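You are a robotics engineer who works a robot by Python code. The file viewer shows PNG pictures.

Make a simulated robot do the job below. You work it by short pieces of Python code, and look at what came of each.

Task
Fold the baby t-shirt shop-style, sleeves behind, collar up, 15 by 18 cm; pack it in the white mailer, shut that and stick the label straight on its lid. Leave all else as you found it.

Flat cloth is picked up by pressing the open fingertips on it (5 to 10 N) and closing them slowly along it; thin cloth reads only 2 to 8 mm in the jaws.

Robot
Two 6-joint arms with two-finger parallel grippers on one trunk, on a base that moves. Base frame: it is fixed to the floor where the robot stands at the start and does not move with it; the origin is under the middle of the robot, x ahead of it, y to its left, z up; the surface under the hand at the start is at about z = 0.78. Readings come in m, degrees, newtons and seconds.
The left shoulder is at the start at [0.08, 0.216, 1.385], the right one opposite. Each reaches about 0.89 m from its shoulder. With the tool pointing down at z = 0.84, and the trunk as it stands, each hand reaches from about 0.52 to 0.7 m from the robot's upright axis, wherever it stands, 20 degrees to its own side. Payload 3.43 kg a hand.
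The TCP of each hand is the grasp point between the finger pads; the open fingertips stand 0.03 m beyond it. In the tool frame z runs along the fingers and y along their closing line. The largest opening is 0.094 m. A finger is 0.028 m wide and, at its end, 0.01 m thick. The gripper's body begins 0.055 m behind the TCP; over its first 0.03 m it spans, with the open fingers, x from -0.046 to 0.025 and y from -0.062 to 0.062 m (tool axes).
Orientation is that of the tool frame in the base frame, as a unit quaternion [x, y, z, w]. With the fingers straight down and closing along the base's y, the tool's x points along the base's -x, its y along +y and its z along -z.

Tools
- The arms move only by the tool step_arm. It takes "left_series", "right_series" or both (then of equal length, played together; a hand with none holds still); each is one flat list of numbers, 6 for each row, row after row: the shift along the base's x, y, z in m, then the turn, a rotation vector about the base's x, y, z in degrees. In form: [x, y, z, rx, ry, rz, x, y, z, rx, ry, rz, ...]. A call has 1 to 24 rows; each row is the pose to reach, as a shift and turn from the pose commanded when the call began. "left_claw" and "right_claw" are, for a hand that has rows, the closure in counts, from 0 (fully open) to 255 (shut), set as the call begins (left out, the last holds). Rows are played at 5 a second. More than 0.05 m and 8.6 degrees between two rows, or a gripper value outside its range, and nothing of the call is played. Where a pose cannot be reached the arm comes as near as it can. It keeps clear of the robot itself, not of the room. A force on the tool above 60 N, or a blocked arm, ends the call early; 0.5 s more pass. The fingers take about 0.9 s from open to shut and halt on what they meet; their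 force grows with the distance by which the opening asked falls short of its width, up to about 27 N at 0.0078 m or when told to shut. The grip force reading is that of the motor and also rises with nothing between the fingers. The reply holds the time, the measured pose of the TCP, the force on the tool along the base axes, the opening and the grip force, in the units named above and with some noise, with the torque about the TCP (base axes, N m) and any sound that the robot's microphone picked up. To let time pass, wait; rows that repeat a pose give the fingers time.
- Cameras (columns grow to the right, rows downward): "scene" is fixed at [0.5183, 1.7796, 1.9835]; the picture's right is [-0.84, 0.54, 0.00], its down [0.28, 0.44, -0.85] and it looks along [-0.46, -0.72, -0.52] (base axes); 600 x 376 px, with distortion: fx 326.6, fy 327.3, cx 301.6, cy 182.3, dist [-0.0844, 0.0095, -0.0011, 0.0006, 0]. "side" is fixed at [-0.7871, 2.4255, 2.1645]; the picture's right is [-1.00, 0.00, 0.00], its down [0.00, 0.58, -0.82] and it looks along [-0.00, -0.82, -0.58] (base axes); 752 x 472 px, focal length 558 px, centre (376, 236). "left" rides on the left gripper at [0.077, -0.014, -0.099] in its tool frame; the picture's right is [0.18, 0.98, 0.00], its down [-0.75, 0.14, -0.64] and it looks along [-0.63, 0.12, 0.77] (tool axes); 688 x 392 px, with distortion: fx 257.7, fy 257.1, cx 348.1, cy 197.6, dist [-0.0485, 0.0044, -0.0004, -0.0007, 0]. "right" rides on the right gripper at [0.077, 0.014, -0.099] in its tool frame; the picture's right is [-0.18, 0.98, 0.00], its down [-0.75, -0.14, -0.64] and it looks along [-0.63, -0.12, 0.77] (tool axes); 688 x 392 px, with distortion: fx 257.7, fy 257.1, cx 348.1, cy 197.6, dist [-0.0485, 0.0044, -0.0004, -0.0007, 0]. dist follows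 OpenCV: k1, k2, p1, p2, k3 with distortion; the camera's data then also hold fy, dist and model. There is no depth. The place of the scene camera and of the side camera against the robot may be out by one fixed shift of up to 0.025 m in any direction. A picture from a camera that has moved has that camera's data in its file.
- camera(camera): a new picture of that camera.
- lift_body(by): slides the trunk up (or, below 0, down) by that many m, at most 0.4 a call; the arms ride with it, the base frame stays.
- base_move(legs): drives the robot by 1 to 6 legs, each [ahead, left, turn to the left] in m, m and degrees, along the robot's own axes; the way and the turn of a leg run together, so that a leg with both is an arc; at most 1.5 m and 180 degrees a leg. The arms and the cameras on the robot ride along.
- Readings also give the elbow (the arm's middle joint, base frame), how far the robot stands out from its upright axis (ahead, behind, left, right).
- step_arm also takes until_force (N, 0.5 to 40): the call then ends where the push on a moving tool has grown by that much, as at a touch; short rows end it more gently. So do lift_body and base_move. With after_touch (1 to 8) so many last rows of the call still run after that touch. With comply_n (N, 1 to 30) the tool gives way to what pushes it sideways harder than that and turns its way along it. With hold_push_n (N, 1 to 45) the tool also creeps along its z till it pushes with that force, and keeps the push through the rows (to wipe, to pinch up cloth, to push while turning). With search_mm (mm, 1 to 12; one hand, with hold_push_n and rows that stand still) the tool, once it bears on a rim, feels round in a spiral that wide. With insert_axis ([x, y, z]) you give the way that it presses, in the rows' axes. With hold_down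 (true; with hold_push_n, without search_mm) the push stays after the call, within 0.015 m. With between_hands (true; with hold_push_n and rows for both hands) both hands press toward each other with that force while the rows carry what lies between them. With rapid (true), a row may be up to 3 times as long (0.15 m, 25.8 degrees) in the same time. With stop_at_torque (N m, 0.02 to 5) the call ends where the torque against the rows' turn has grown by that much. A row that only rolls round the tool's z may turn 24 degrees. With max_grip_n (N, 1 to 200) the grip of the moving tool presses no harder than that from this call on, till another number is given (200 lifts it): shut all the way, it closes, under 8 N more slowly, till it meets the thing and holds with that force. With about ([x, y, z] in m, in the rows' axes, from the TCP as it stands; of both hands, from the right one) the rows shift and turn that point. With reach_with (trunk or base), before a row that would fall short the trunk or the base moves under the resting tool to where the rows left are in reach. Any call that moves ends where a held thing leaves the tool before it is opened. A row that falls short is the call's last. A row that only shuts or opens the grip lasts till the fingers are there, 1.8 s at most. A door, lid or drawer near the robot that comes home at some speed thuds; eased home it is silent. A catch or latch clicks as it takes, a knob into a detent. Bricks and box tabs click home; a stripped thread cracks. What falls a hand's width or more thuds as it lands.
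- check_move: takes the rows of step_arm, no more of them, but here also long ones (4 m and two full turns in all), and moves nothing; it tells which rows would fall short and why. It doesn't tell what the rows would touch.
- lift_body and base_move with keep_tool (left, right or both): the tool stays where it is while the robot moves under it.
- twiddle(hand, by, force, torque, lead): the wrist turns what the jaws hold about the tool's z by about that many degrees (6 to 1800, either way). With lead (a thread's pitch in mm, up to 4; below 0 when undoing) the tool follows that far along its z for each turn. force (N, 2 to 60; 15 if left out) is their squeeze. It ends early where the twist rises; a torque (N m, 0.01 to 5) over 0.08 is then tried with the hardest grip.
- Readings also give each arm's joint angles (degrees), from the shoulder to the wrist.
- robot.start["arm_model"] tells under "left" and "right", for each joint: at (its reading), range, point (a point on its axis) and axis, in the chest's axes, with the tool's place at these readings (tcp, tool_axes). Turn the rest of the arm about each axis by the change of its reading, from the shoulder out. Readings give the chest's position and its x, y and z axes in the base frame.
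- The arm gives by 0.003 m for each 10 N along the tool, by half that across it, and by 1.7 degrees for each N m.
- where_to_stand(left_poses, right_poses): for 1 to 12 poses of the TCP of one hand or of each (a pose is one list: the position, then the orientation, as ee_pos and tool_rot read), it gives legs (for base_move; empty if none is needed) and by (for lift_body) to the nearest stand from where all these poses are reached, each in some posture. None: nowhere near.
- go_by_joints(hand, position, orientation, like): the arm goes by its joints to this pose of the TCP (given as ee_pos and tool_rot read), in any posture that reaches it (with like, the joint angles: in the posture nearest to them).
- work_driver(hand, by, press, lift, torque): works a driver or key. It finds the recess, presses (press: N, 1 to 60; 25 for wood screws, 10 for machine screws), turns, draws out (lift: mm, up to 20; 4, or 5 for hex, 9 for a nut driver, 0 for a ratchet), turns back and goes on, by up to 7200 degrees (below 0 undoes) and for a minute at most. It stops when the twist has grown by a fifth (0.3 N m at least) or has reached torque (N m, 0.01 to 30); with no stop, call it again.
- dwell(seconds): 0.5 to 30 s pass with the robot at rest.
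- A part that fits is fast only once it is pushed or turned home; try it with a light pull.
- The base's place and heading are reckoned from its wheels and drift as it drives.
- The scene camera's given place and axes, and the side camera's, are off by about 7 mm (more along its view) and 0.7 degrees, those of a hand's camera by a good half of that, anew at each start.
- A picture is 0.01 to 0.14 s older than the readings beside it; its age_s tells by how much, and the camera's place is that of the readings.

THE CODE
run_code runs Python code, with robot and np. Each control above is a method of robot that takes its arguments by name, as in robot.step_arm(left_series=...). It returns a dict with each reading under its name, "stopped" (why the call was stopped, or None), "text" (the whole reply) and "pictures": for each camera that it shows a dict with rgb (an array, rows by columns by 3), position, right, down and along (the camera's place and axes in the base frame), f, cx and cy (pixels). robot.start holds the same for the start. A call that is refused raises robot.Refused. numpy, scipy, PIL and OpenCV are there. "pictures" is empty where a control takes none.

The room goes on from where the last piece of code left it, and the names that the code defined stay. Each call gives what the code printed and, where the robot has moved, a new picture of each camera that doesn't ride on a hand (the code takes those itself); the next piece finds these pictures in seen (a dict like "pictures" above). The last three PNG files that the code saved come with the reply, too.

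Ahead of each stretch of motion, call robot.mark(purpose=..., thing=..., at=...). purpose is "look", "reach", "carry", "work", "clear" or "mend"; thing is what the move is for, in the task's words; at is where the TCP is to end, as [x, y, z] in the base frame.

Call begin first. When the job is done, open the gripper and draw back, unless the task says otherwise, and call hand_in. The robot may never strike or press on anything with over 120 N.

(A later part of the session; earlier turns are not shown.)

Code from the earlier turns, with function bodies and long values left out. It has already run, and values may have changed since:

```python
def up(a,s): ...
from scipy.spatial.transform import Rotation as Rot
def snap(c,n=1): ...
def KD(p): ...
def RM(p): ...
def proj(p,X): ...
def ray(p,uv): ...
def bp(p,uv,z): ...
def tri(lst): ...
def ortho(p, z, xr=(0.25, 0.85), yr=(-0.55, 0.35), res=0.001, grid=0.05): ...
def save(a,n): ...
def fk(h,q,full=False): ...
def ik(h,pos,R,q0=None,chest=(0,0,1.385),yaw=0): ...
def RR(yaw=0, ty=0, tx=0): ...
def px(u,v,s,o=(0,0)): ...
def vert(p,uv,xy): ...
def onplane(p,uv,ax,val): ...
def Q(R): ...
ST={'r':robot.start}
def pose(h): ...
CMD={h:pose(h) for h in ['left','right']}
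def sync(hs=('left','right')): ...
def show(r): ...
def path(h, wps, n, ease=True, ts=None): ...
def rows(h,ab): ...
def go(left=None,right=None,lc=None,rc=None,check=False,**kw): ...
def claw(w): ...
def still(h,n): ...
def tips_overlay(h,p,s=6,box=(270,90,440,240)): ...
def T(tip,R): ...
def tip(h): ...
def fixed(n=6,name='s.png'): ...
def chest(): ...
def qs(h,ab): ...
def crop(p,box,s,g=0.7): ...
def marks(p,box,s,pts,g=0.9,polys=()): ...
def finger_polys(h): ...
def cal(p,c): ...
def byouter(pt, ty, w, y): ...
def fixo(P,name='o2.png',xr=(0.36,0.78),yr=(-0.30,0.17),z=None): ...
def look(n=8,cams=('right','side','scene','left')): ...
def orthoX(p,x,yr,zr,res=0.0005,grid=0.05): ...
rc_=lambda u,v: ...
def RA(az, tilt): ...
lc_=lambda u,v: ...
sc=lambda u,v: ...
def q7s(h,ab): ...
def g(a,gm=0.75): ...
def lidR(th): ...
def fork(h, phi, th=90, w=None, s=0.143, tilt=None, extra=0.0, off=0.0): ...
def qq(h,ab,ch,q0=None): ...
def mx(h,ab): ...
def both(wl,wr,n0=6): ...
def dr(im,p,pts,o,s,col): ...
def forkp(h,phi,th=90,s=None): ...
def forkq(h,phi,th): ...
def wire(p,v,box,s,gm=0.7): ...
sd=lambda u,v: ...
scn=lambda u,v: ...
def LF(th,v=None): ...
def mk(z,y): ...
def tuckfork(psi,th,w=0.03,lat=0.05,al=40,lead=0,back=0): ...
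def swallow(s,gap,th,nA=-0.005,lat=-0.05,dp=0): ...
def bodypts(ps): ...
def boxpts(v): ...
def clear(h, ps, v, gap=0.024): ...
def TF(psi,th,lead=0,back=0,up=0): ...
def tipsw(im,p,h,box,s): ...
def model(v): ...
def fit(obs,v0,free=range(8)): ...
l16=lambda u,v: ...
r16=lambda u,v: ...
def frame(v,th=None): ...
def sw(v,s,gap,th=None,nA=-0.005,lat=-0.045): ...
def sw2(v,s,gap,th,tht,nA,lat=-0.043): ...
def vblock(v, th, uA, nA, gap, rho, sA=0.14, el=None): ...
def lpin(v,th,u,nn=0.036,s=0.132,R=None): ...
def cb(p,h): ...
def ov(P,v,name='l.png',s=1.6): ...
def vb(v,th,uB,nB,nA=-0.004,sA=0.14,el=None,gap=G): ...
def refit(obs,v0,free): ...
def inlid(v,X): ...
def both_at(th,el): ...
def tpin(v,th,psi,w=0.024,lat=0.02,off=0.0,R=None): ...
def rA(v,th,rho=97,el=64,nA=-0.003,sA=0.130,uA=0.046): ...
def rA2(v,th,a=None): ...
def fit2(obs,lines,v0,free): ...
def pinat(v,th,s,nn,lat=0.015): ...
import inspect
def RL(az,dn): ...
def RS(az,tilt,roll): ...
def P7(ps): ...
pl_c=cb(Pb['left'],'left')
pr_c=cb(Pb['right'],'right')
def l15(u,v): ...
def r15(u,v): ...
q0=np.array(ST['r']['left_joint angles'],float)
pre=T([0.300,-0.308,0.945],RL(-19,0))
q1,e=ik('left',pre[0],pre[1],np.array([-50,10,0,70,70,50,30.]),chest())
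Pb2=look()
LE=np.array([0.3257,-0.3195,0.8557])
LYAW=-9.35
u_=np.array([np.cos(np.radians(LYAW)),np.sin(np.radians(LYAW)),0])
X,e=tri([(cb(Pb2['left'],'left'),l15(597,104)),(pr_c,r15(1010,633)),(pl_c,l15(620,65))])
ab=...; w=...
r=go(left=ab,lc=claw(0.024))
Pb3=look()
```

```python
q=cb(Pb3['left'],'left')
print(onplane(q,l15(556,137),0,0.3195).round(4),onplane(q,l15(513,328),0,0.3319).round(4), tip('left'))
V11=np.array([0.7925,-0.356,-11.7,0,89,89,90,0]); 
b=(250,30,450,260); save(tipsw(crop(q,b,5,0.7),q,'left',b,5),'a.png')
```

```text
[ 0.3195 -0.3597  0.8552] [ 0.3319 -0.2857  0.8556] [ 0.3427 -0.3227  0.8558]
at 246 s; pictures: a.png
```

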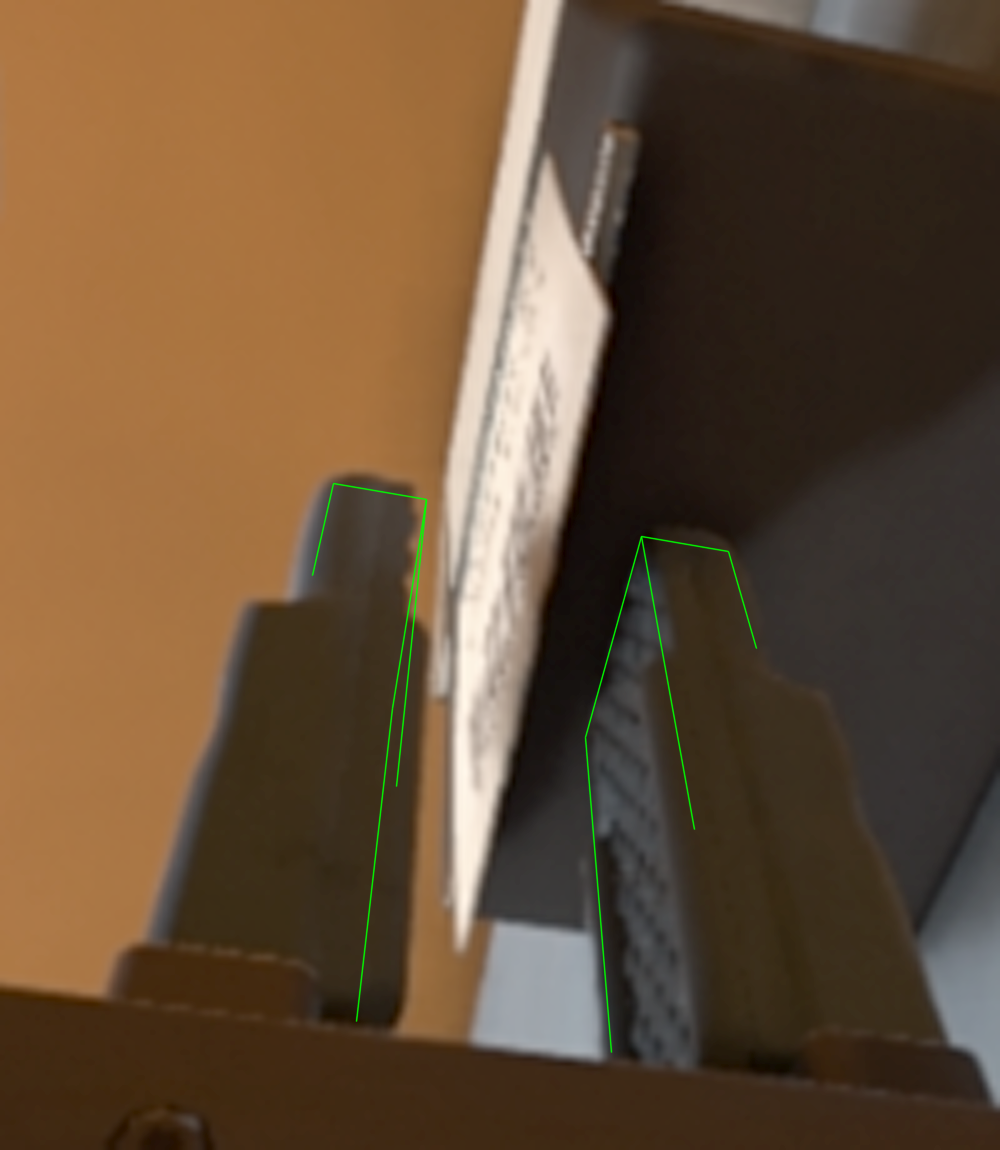

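```python
robot.mark(purpose='reach',thing='label',at=CMD['left'][0].tolist())
r=go(left=still('left',1),lc=255,max_grip_n=18)
G0=pose('left'); GC=(CMD['left'][0].copy(),CMD['left'][1].copy())
lat_=np.array([-u_[1],u_[0],0]); FAR=LE+u_*0.113
def peel(a,slack=0.0,dz=0.0):
    Rm=Rot.from_rotvec(lat_*np.radians(a)).as_matrix(); return (FAR+Rm@(GC[0]-FAR)+u_*slack+np.array([0,0,dz]),Rm@GC[1])
print(peel(8)[0],peel(8)[1][:,2])
robot.mark(purpose='work',thing='label',at=peel(9,0.001)[0].tolist())
r=go(left=[peel(3,0.0003),peel(6,0.0006),peel(9,0.001)])
Pb4=look(); C,S=fixed()
```

```text
t 247.7 stopped: None chest [-0.1782, -0.1908, 1.3353]
  left [ 0.3134 -0.3163  0.8555] z-axis [ 0.97  -0.242  0.002] y-axis [ 0.002  0.002 -1.   ] F [0.0, 0.2, 1.4] w 0.0003 g 27.1 q [-53.9, 4.6, 0.0, 69.7, 71.7, 42.3, 23.9]
  right [ 0.4886 -0.3633  0.9967] z-axis [ 0.463 -0.067 -0.884] y-axis [-0.876  0.117 -0.468] F [0.1, -0.1, -0.7] w 0.0598 g 0.2 q [-6.4, 29.0, 0.0, 94.0, -6.8, -95.8, -78.1]
  > left joints allow a turn about the tool's z of: [190.0, -150.0]
[ 0.3156 -0.3154  0.8731] [ 0.9607 -0.2403 -0.1387]
t 248.8 stopped: None chest [-0.1785, -0.1906, 1.3353]
  left [ 0.3161 -0.3158  0.8748] z-axis [ 0.958 -0.237 -0.159] y-axis [-0.158  0.023 -0.987] F [-0.7, 2.1, 1.6] w 0.0003 g 27.1 q [-53.4, 2.5, 0.0, 82.0, 97.7, 39.1, -1.6]
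  right [ 0.4885 -0.3629  0.9968] z-axis [ 0.463 -0.067 -0.884] y-axis [-0.876  0.117 -0.468] F [0.2, -0.2, -0.5] w 0.0598 g 0.0 q [-6.4, 29.0, 0.0, 94.0, -6.8, -95.8, -78.1]
  > left joints allow a turn about the tool's z of: [170.0, -170.0]
at 249 s; pictures: scene, side, l.png, s.png
```

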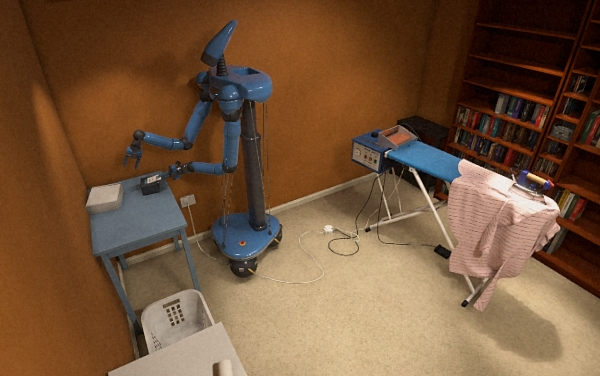

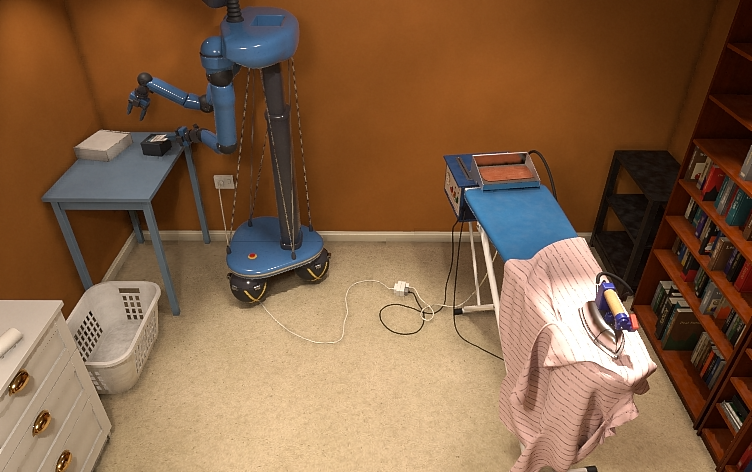

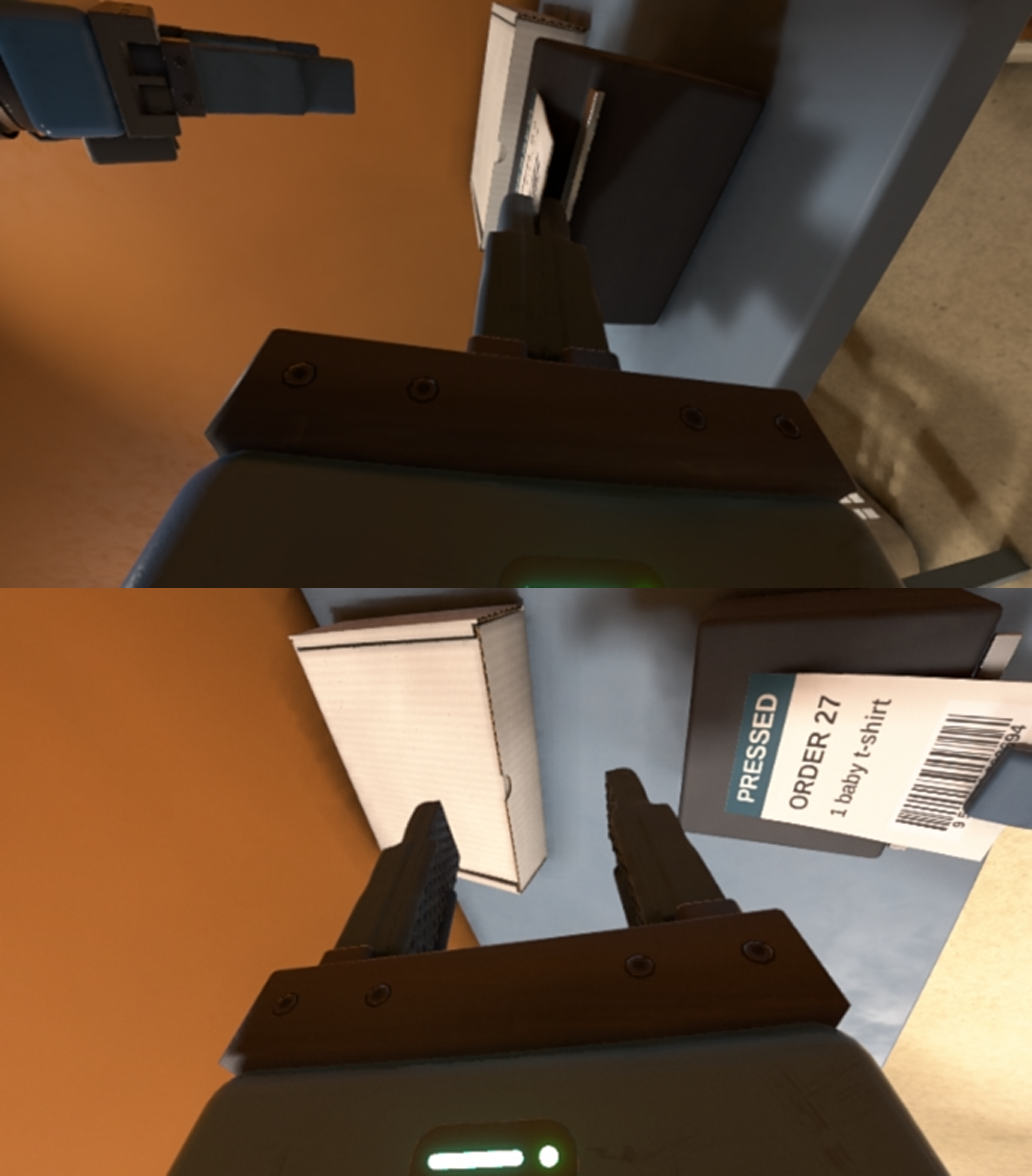

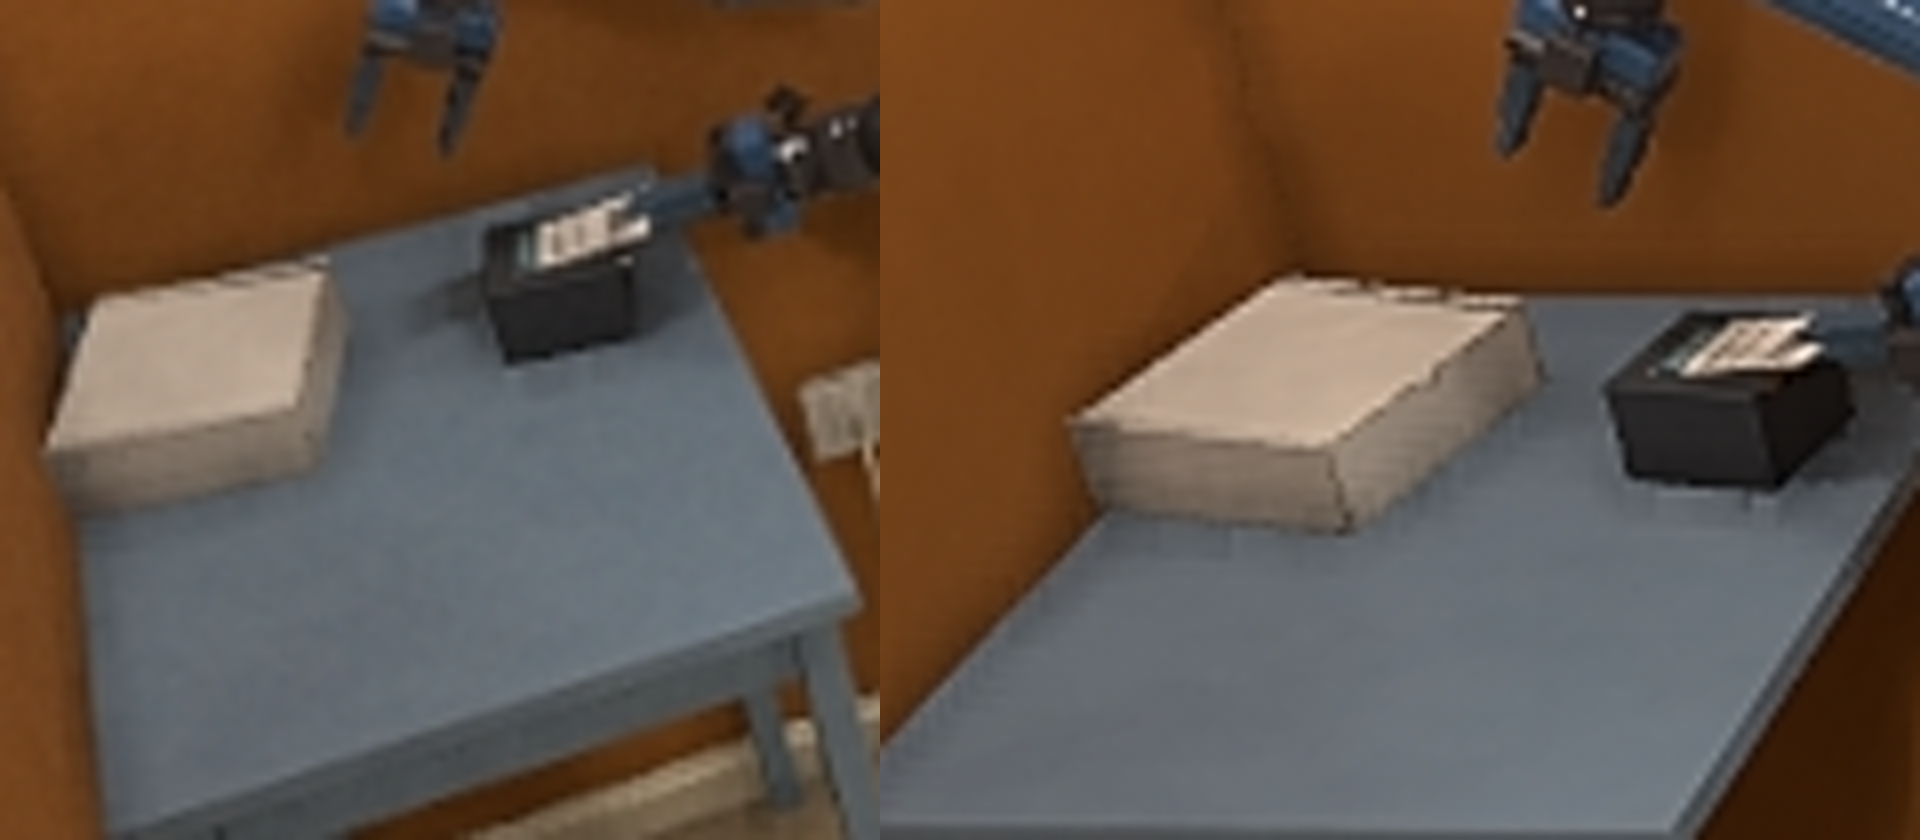

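```python
p1=peel(11,0.012,0.016); p2=peel(13,0.035,0.035)
robot.mark(purpose='carry',thing='label',at=[0.635,-0.322,0.87])
r=go(left=path('left',[p1,p2],4))
Pb5=look(); C,S=fixed()
```

```text
t 250.0 stopped: None chest [-0.1784, -0.1907, 1.3353]
  left [ 0.3512 -0.3219  0.9185] z-axis [ 0.945 -0.237 -0.227] y-axis [-0.225  0.036 -0.974] F [-2.0, 1.6, 1.1] w 0.0003 g 26.9 q [-49.5, 5.9, 0.0, 88.3, 116.8, 39.1, -22.8]
  right [ 0.4884 -0.3632  0.9967] z-axis [ 0.463 -0.067 -0.884] y-axis [-0.876  0.117 -0.468] F [0.2, -0.1, -0.5] w 0.0598 g 0.1 q [-6.4, 29.0, 0.0, 94.0, -6.8, -95.8, -78.1]
  > left joints allow a turn about the tool's z of: [150.0, -190.0]
at 250 s; pictures: scene, side, l.png, s.png
```

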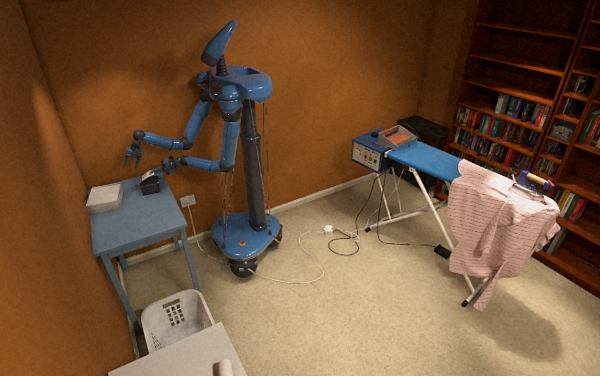

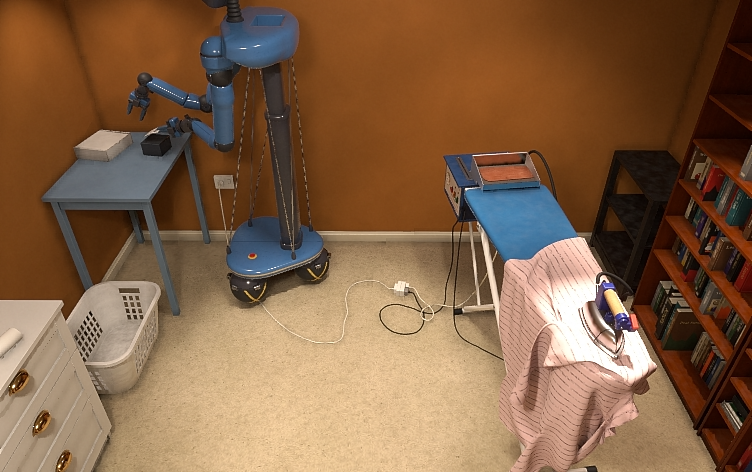

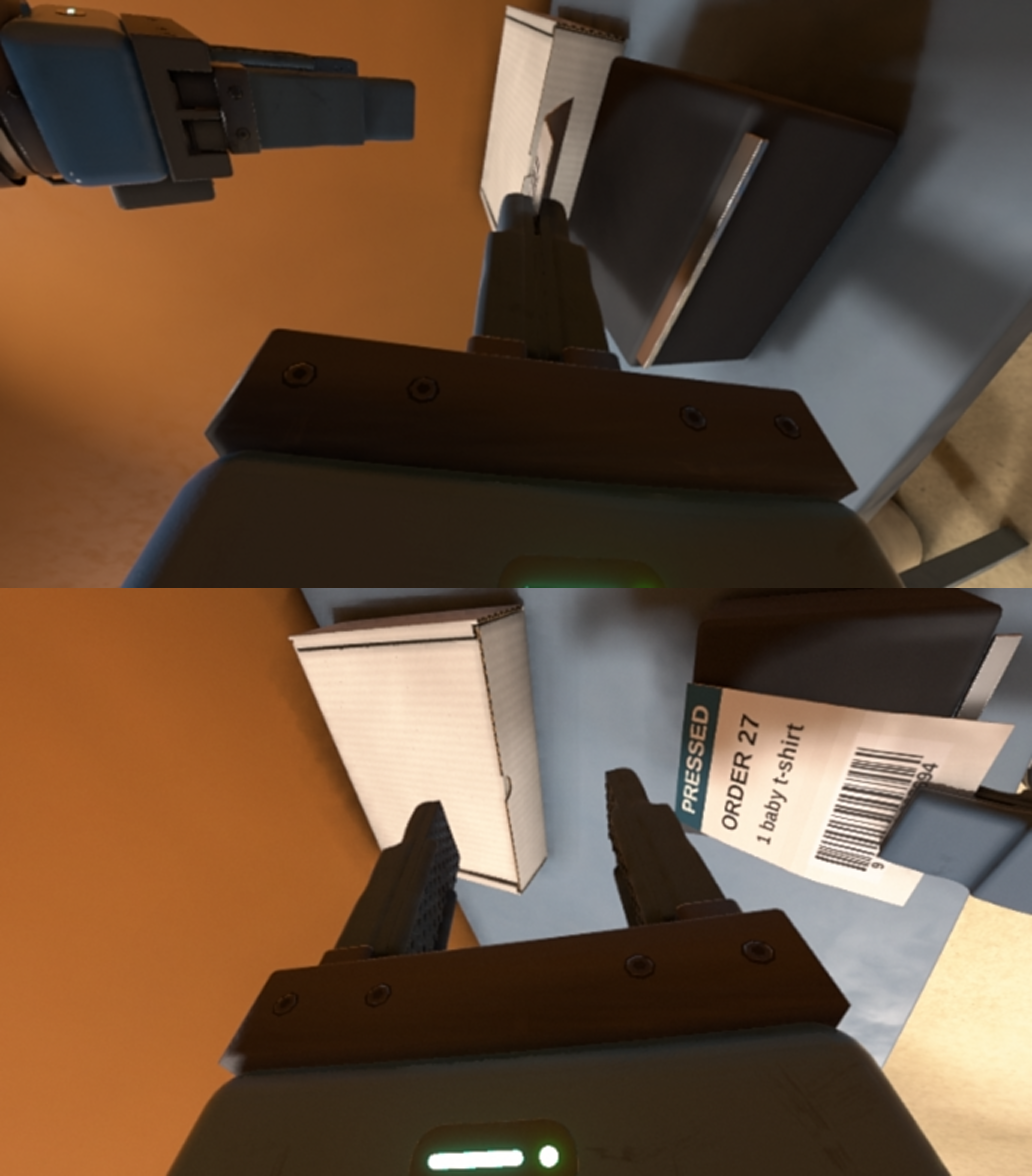

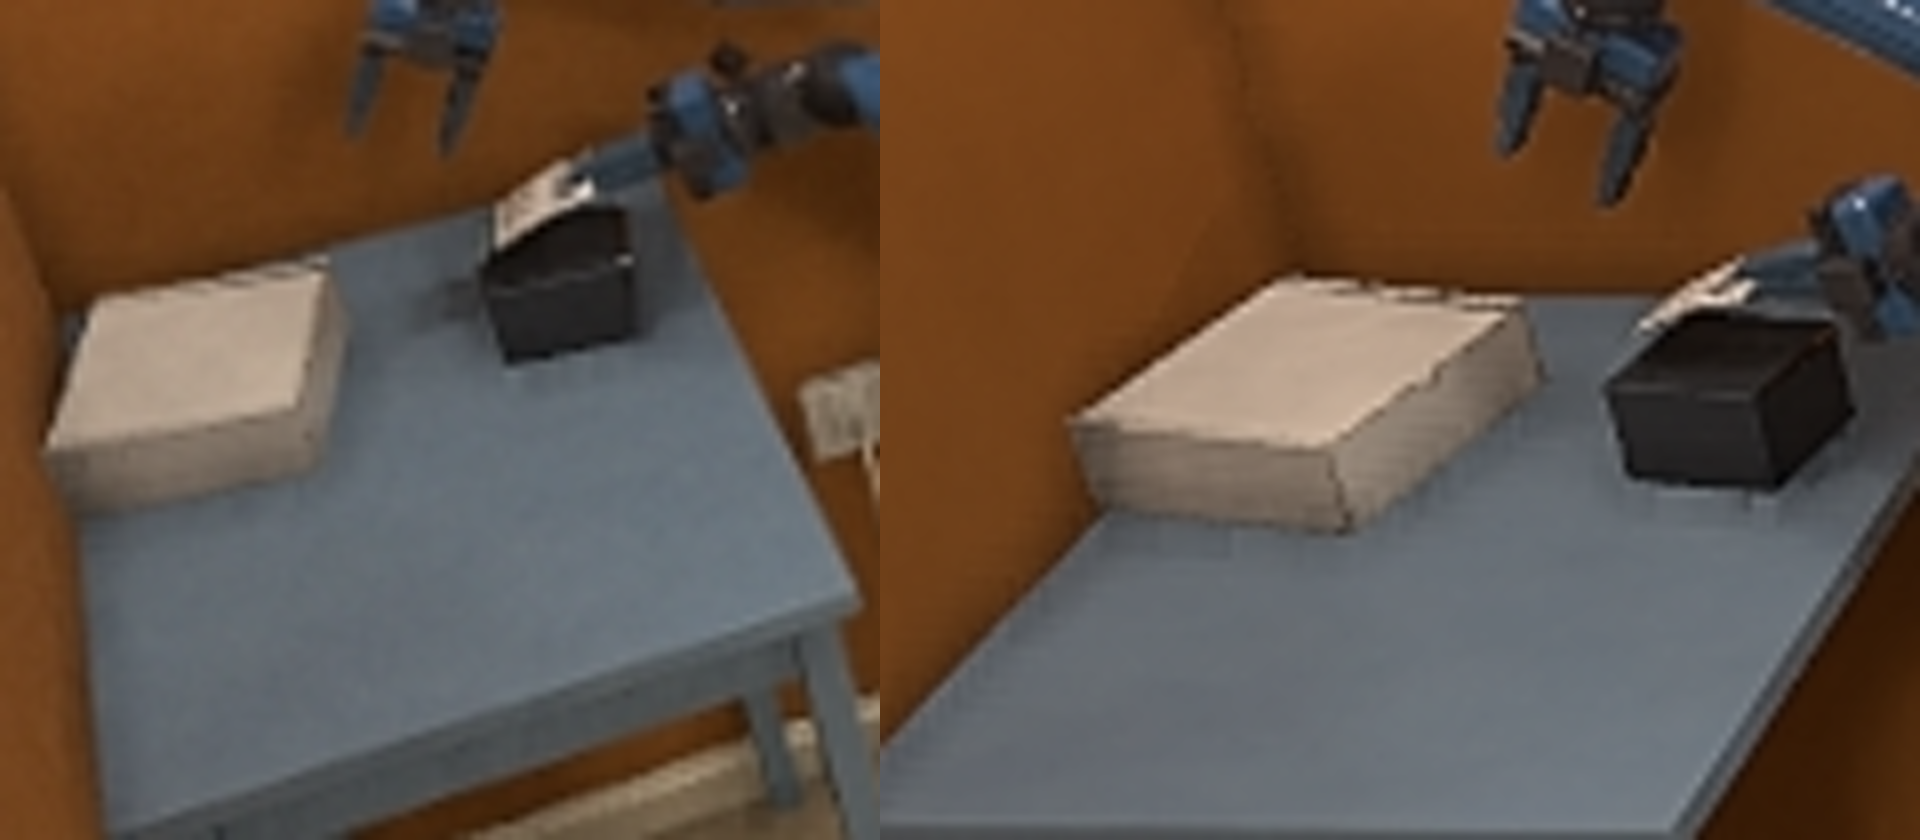

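```python
ql=cb(Pb5['left'],'left'); qr=cb(Pb5['right'],'right')
save(np.hstack([crop(ql,(330,50,410,170),9,0.7),crop(qr,(440,40,688,230),5,0.9)[:950][np.minimum(np.arange(1080),949)]]),'a.png')
X,e=tri([(ql,l15(573,98)),(qr,r15(688,684))]); print('TR',X.round(4),e)
pL,RLh=pose('left')
print('tool',((X-pL)@RLh).round(4))
def ontool(p,uv,pL,RLh,off=0):
    d=ray(p,[uv])[0]; o=np.array(p['position']); n=RLh[:,1]; t=((pL+n*off-o)@n)/(d@n); return o+d*t
for nm,uv in (('BR',(1015,724)),('BL',(905,906))):
    Y=ontool(qr,r15(*uv),pL,RLh); print(nm,Y.round(4),((Y-pL)@RLh).round(4))
for nm,Y in (('BR0',[0.3195,-0.3571,0.8556]),('BL0',[0.3319,-0.2818,0.8556])): print(nm,((np.array(Y)-G0[0])@G0[1]).round(4))
```

```text
TR [ 0.4581 -0.3796  0.872 ] [0.0007, 0.0007]
tool [0.0297 0.0192 0.1252]
BR [ 0.357  -0.364   0.9156] [ 0.0394 -0.      0.0161]
BL [ 0.3684 -0.2882  0.9158] [-0.0369  0.      0.0089]
BR0 [ 0.0381 -0.0002  0.0158]
BL0 [-0.038   0.      0.0096]
at 250 s; pictures: a.png
```

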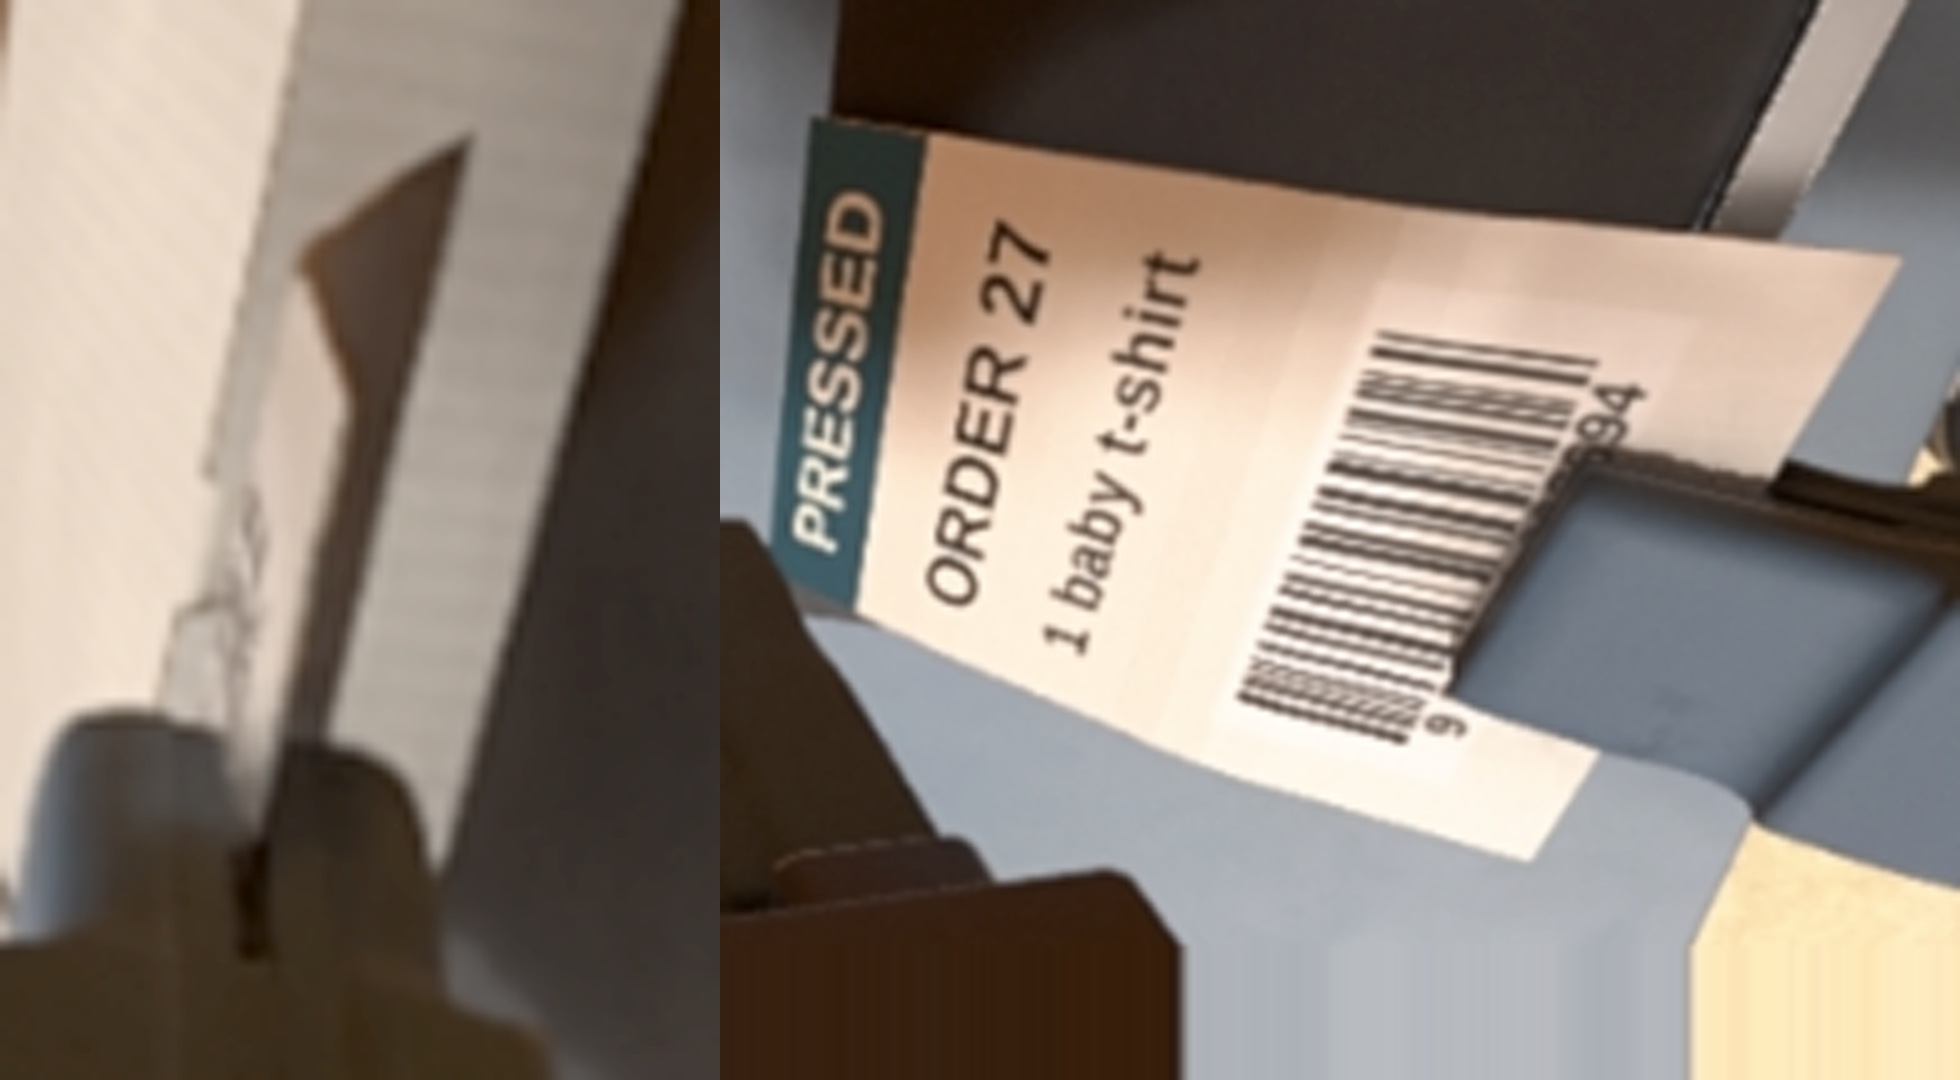

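```python
robot.mark(purpose='carry',thing='label',at=[0.635,-0.322,0.87])
r=robot.base_move(legs=[[0.19,0.0,0]]); show(r); sync(); print(r['text'][-300:])
Pb6=look(); C,S=fixed()
a=ortho(cb(Pb6['right'],'right'),0.845,(0.5,0.85),(-0.5,-0.17),0.0004,0.02); b=ortho(cb(Pb6['left'],'left'),0.845,(0.5,0.85),(-0.5,-0.17),0.0004,0.02)
save(np.hstack([a,b]),'a.png')
```

```text
t 252.4 stopped: None chest [0.007, -0.1885, 1.3354]
  left [ 0.5375 -0.3188  0.9193] z-axis [ 0.946 -0.233 -0.225] y-axis [-0.223  0.038 -0.974] F [-0.6, 0.9, 1.6] w 0.0003 g 26.7 q [-49.5, 6.0, 0.0, 88.2, 116.7, 39.1, -22.8]
  right [ 0.6744 -0.3594  0.9978] z-axis [ 0.466 -0.064 -0.882] y-axis [-0.875  0.116 -0.47 ] F [1.6, 0.7, -1.9] w 0.0598 g 0.0 q [-6.4, 29.0, 0.0, 94.1, -6.8, -95.9, -78.1]
.9, -78.1]
right_elbow: [0.2961, -0.379, 1.036]
trunk travel left (down, up): [-0.667, 0.173]
robot x, y, heading: [0.0111, -0.1887, 0.3]
stands out: [0.72, 0.37, 0.33, 0.33]
chest position: [0.007, -0.1885, 1.3354]
chest axes: [[1.0, 0.0052, 0.0011], [-0.0052, 1.0, 0.0001], [-0.0011, -0.0001, 1.0]]
at 252 s; pictures: scene, side, l.png, s.png, a.png
```

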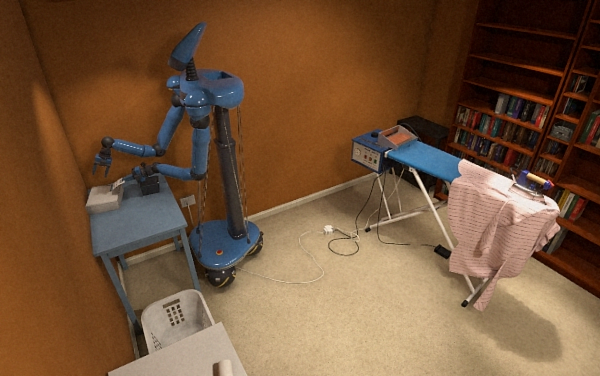

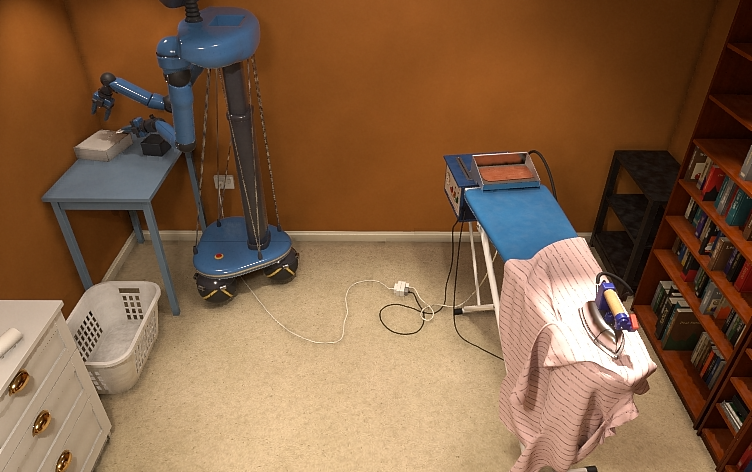

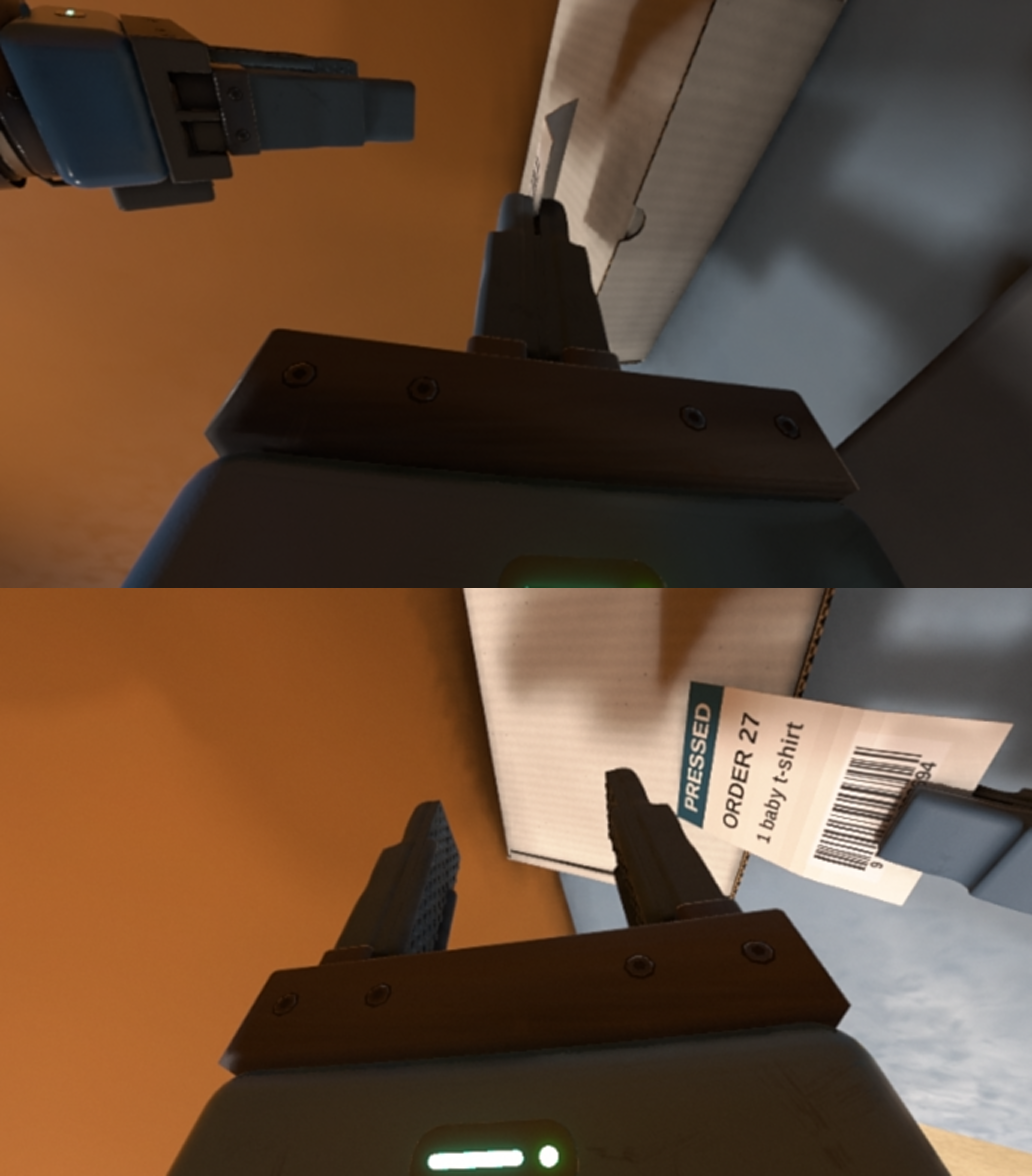

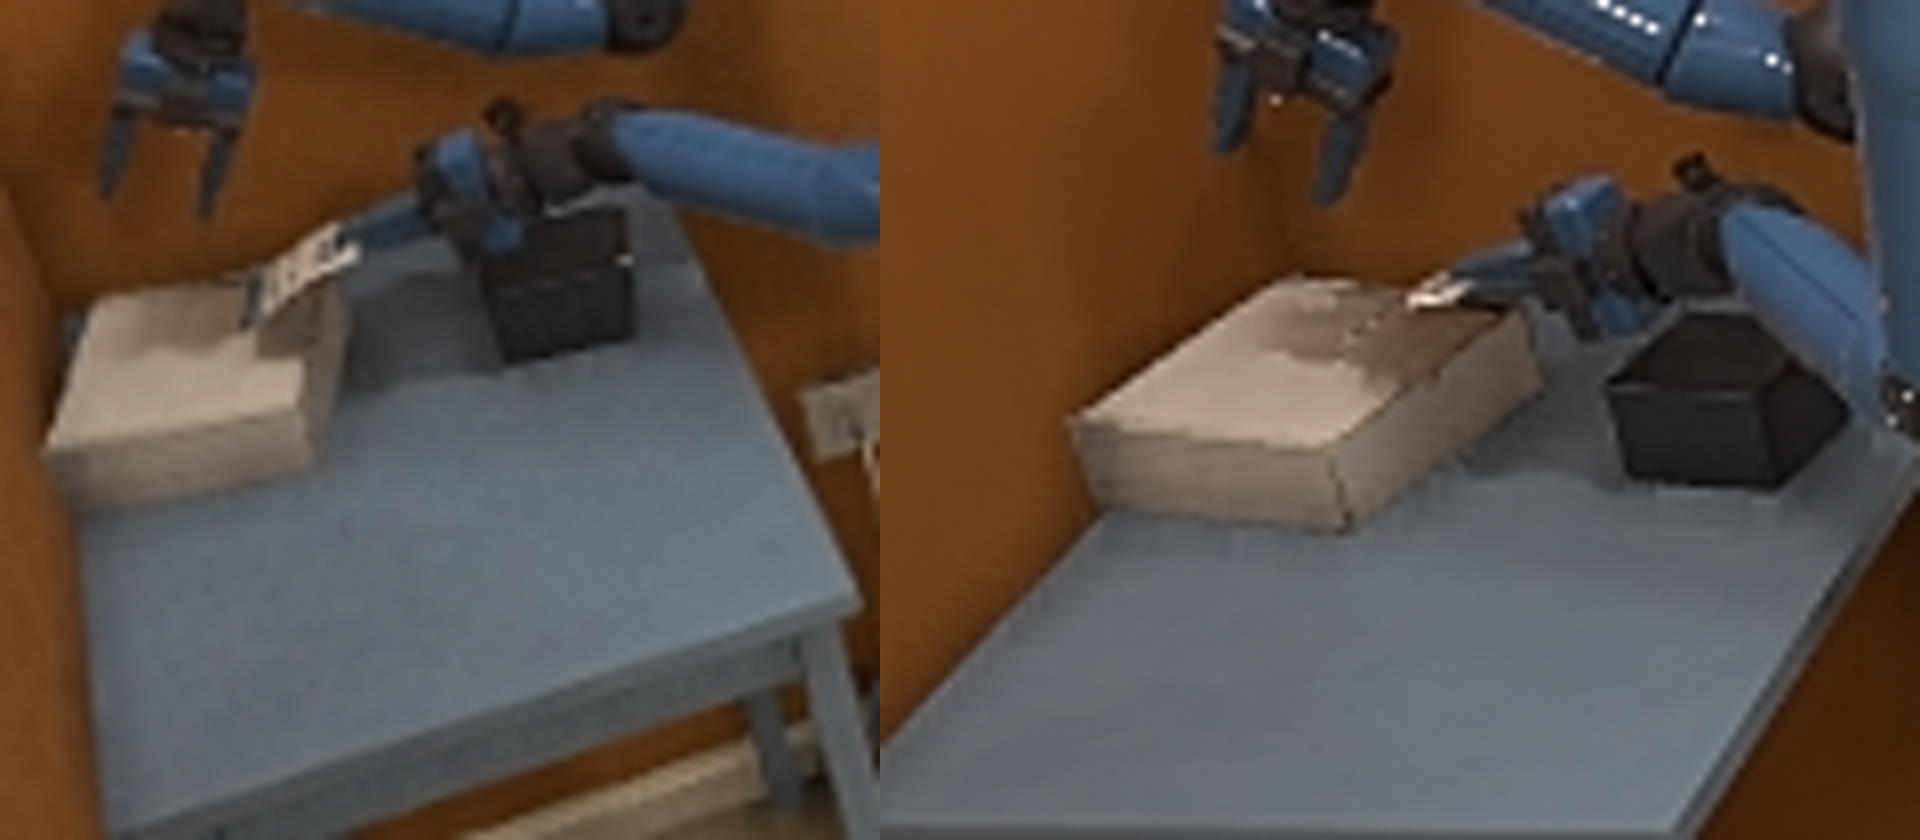

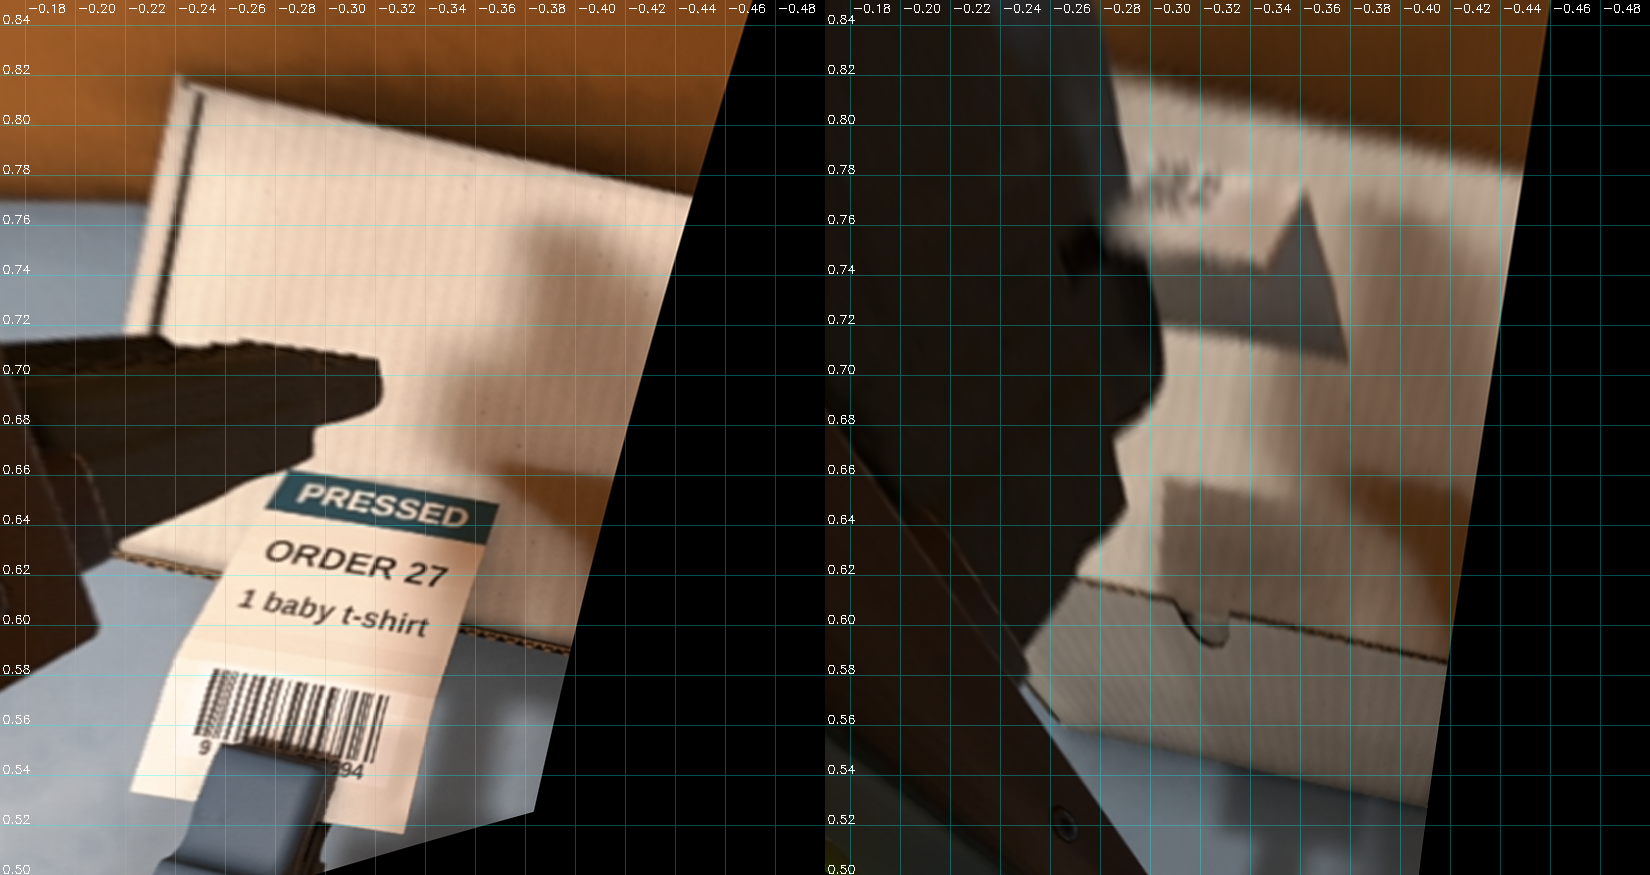

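```python
BY=-11.8; BC=np.array([0.700,-0.3385,0.845]); ub=np.array([np.cos(np.radians(BY)),np.sin(np.radians(BY)),0]); lb=np.array([-ub[1],ub[0],0])
Rlab0=Rot.from_euler('z',LYAW,degrees=True).as_matrix(); PIN0=LE+u_*0.0175
def place(a,h,tilt,yaw=BY,lat=0.0):
    # a: place of the pinch line along the box's axis from the lid's middle, h: its height over the lid
    Rl=Rot.from_euler('ZY',[yaw,tilt],degrees=True).as_matrix(); M=Rl@Rlab0.T
    return (BC+ub*a+lb*lat+np.array([0,0,h])+M@(G0[0]-PIN0),M@G0[1])
RP=RS(BY,28,-90)
def rpress(a,lat,h,R=None):
    R=RP if R is None else R
    return T(BC+ub*a+lb*lat+np.array([0,0,h])-R[:,1]*0.009,R)
wl=[place(-0.075,0.069,15,yaw=-10.8),place(-0.0265,0.058,17)]
wr=[rpress(0.036,0,0.075)]
L=path('left',wl,8); Rr=path('right',wr,8)
print(qq('left',L[::2]+[place(-0.038,0.014,17)],chest()),qq('right',Rr[::2]+[rpress(0.035,0,0)],chest()))
go(left=L,right=Rr,check=True)
print(robot.check_move(left_series=rows('left',[wl[-1],place(-0.038,0.014,17)]),right_series=rows('right',[wr[-1],rpress(0.035,0,0)]))['text'])
```

```text
[(87, 118, 38, -24, 0.0), (84, 122, 34, -28, 0.0), (79, 127, 31, -33, 0.0), (72, 129, 28, -34, 0.0), (62, 114, 23, -18, 0.0)] [(92, -6, -94, -77, 0.0), (87, -7, -91, -75, 0.0), (80, -8, -87, -73, 0.0), (75, -9, -83, -71, 0.0), (62, -9, -70, -68, 0.0)]
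every row is in reach
every row is in reach
at 252 s; pictures: scene, side
```

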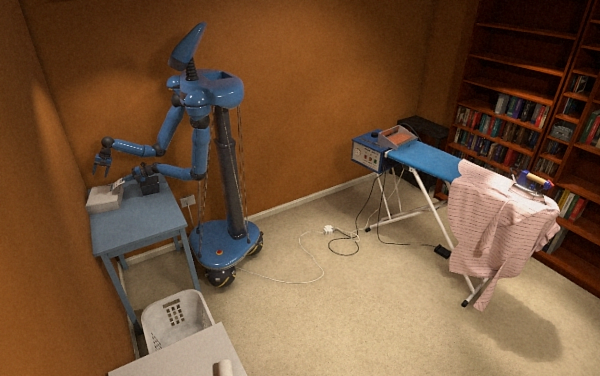

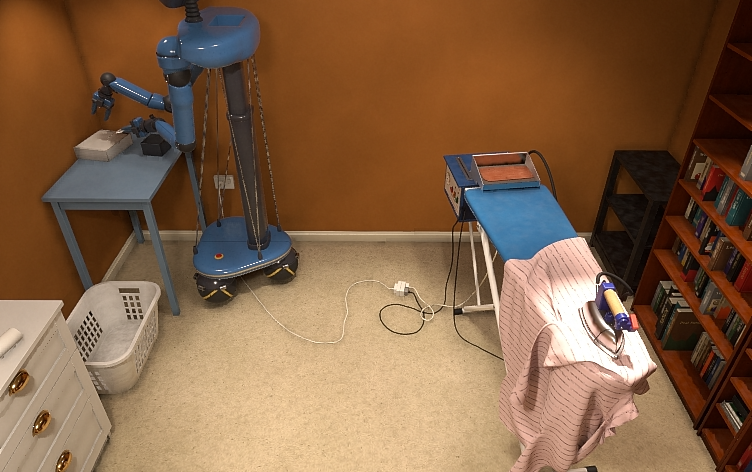

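```python
robot.mark(purpose='carry',thing='label',at=place(-0.038,0.014,17)[0].tolist())
r=go(left=L,right=Rr,rc=255)
Pb7=look(); C,S=fixed()
ql=cb(Pb7['left'],'left'); qr=cb(Pb7['right'],'right')
a=ortho(qr,0.845,(0.58,0.84),(-0.47,-0.19),0.0003,0.02); b=ortho(qr,0.857,(0.58,0.84),(-0.47,-0.19),0.0003,0.02)
save(np.hstack([a,b]),'a.png')
```

```text
t 254.5 stopped: None chest [0.0093, -0.1884, 1.3353]
  left [ 0.648  -0.3255  0.9112] z-axis [ 0.918 -0.271 -0.289] y-axis [-0.283  0.062 -0.957] F [-0.8, 3.0, 0.9] w 0.0003 g 26.8 q [-39.0, 20.0, 0.0, 70.1, 128.6, 27.6, -34.2]
  right [ 0.7311 -0.3443  0.9499] z-axis [ 0.457 -0.099 -0.884] y-axis [-0.865  0.181 -0.468] F [0.6, -0.3, -1.0] w 0.0328 g 0.1 q [-7.9, 35.5, 0.0, 73.7, -9.4, -82.9, -70.9]
  > left joints allow a turn about the tool's z of: [130.0, -200.0]
  > right joints allow a turn about the tool's z of: [240.0, -100.0]
at 256 s; pictures: scene, side, l.png, s.png, a.png
```

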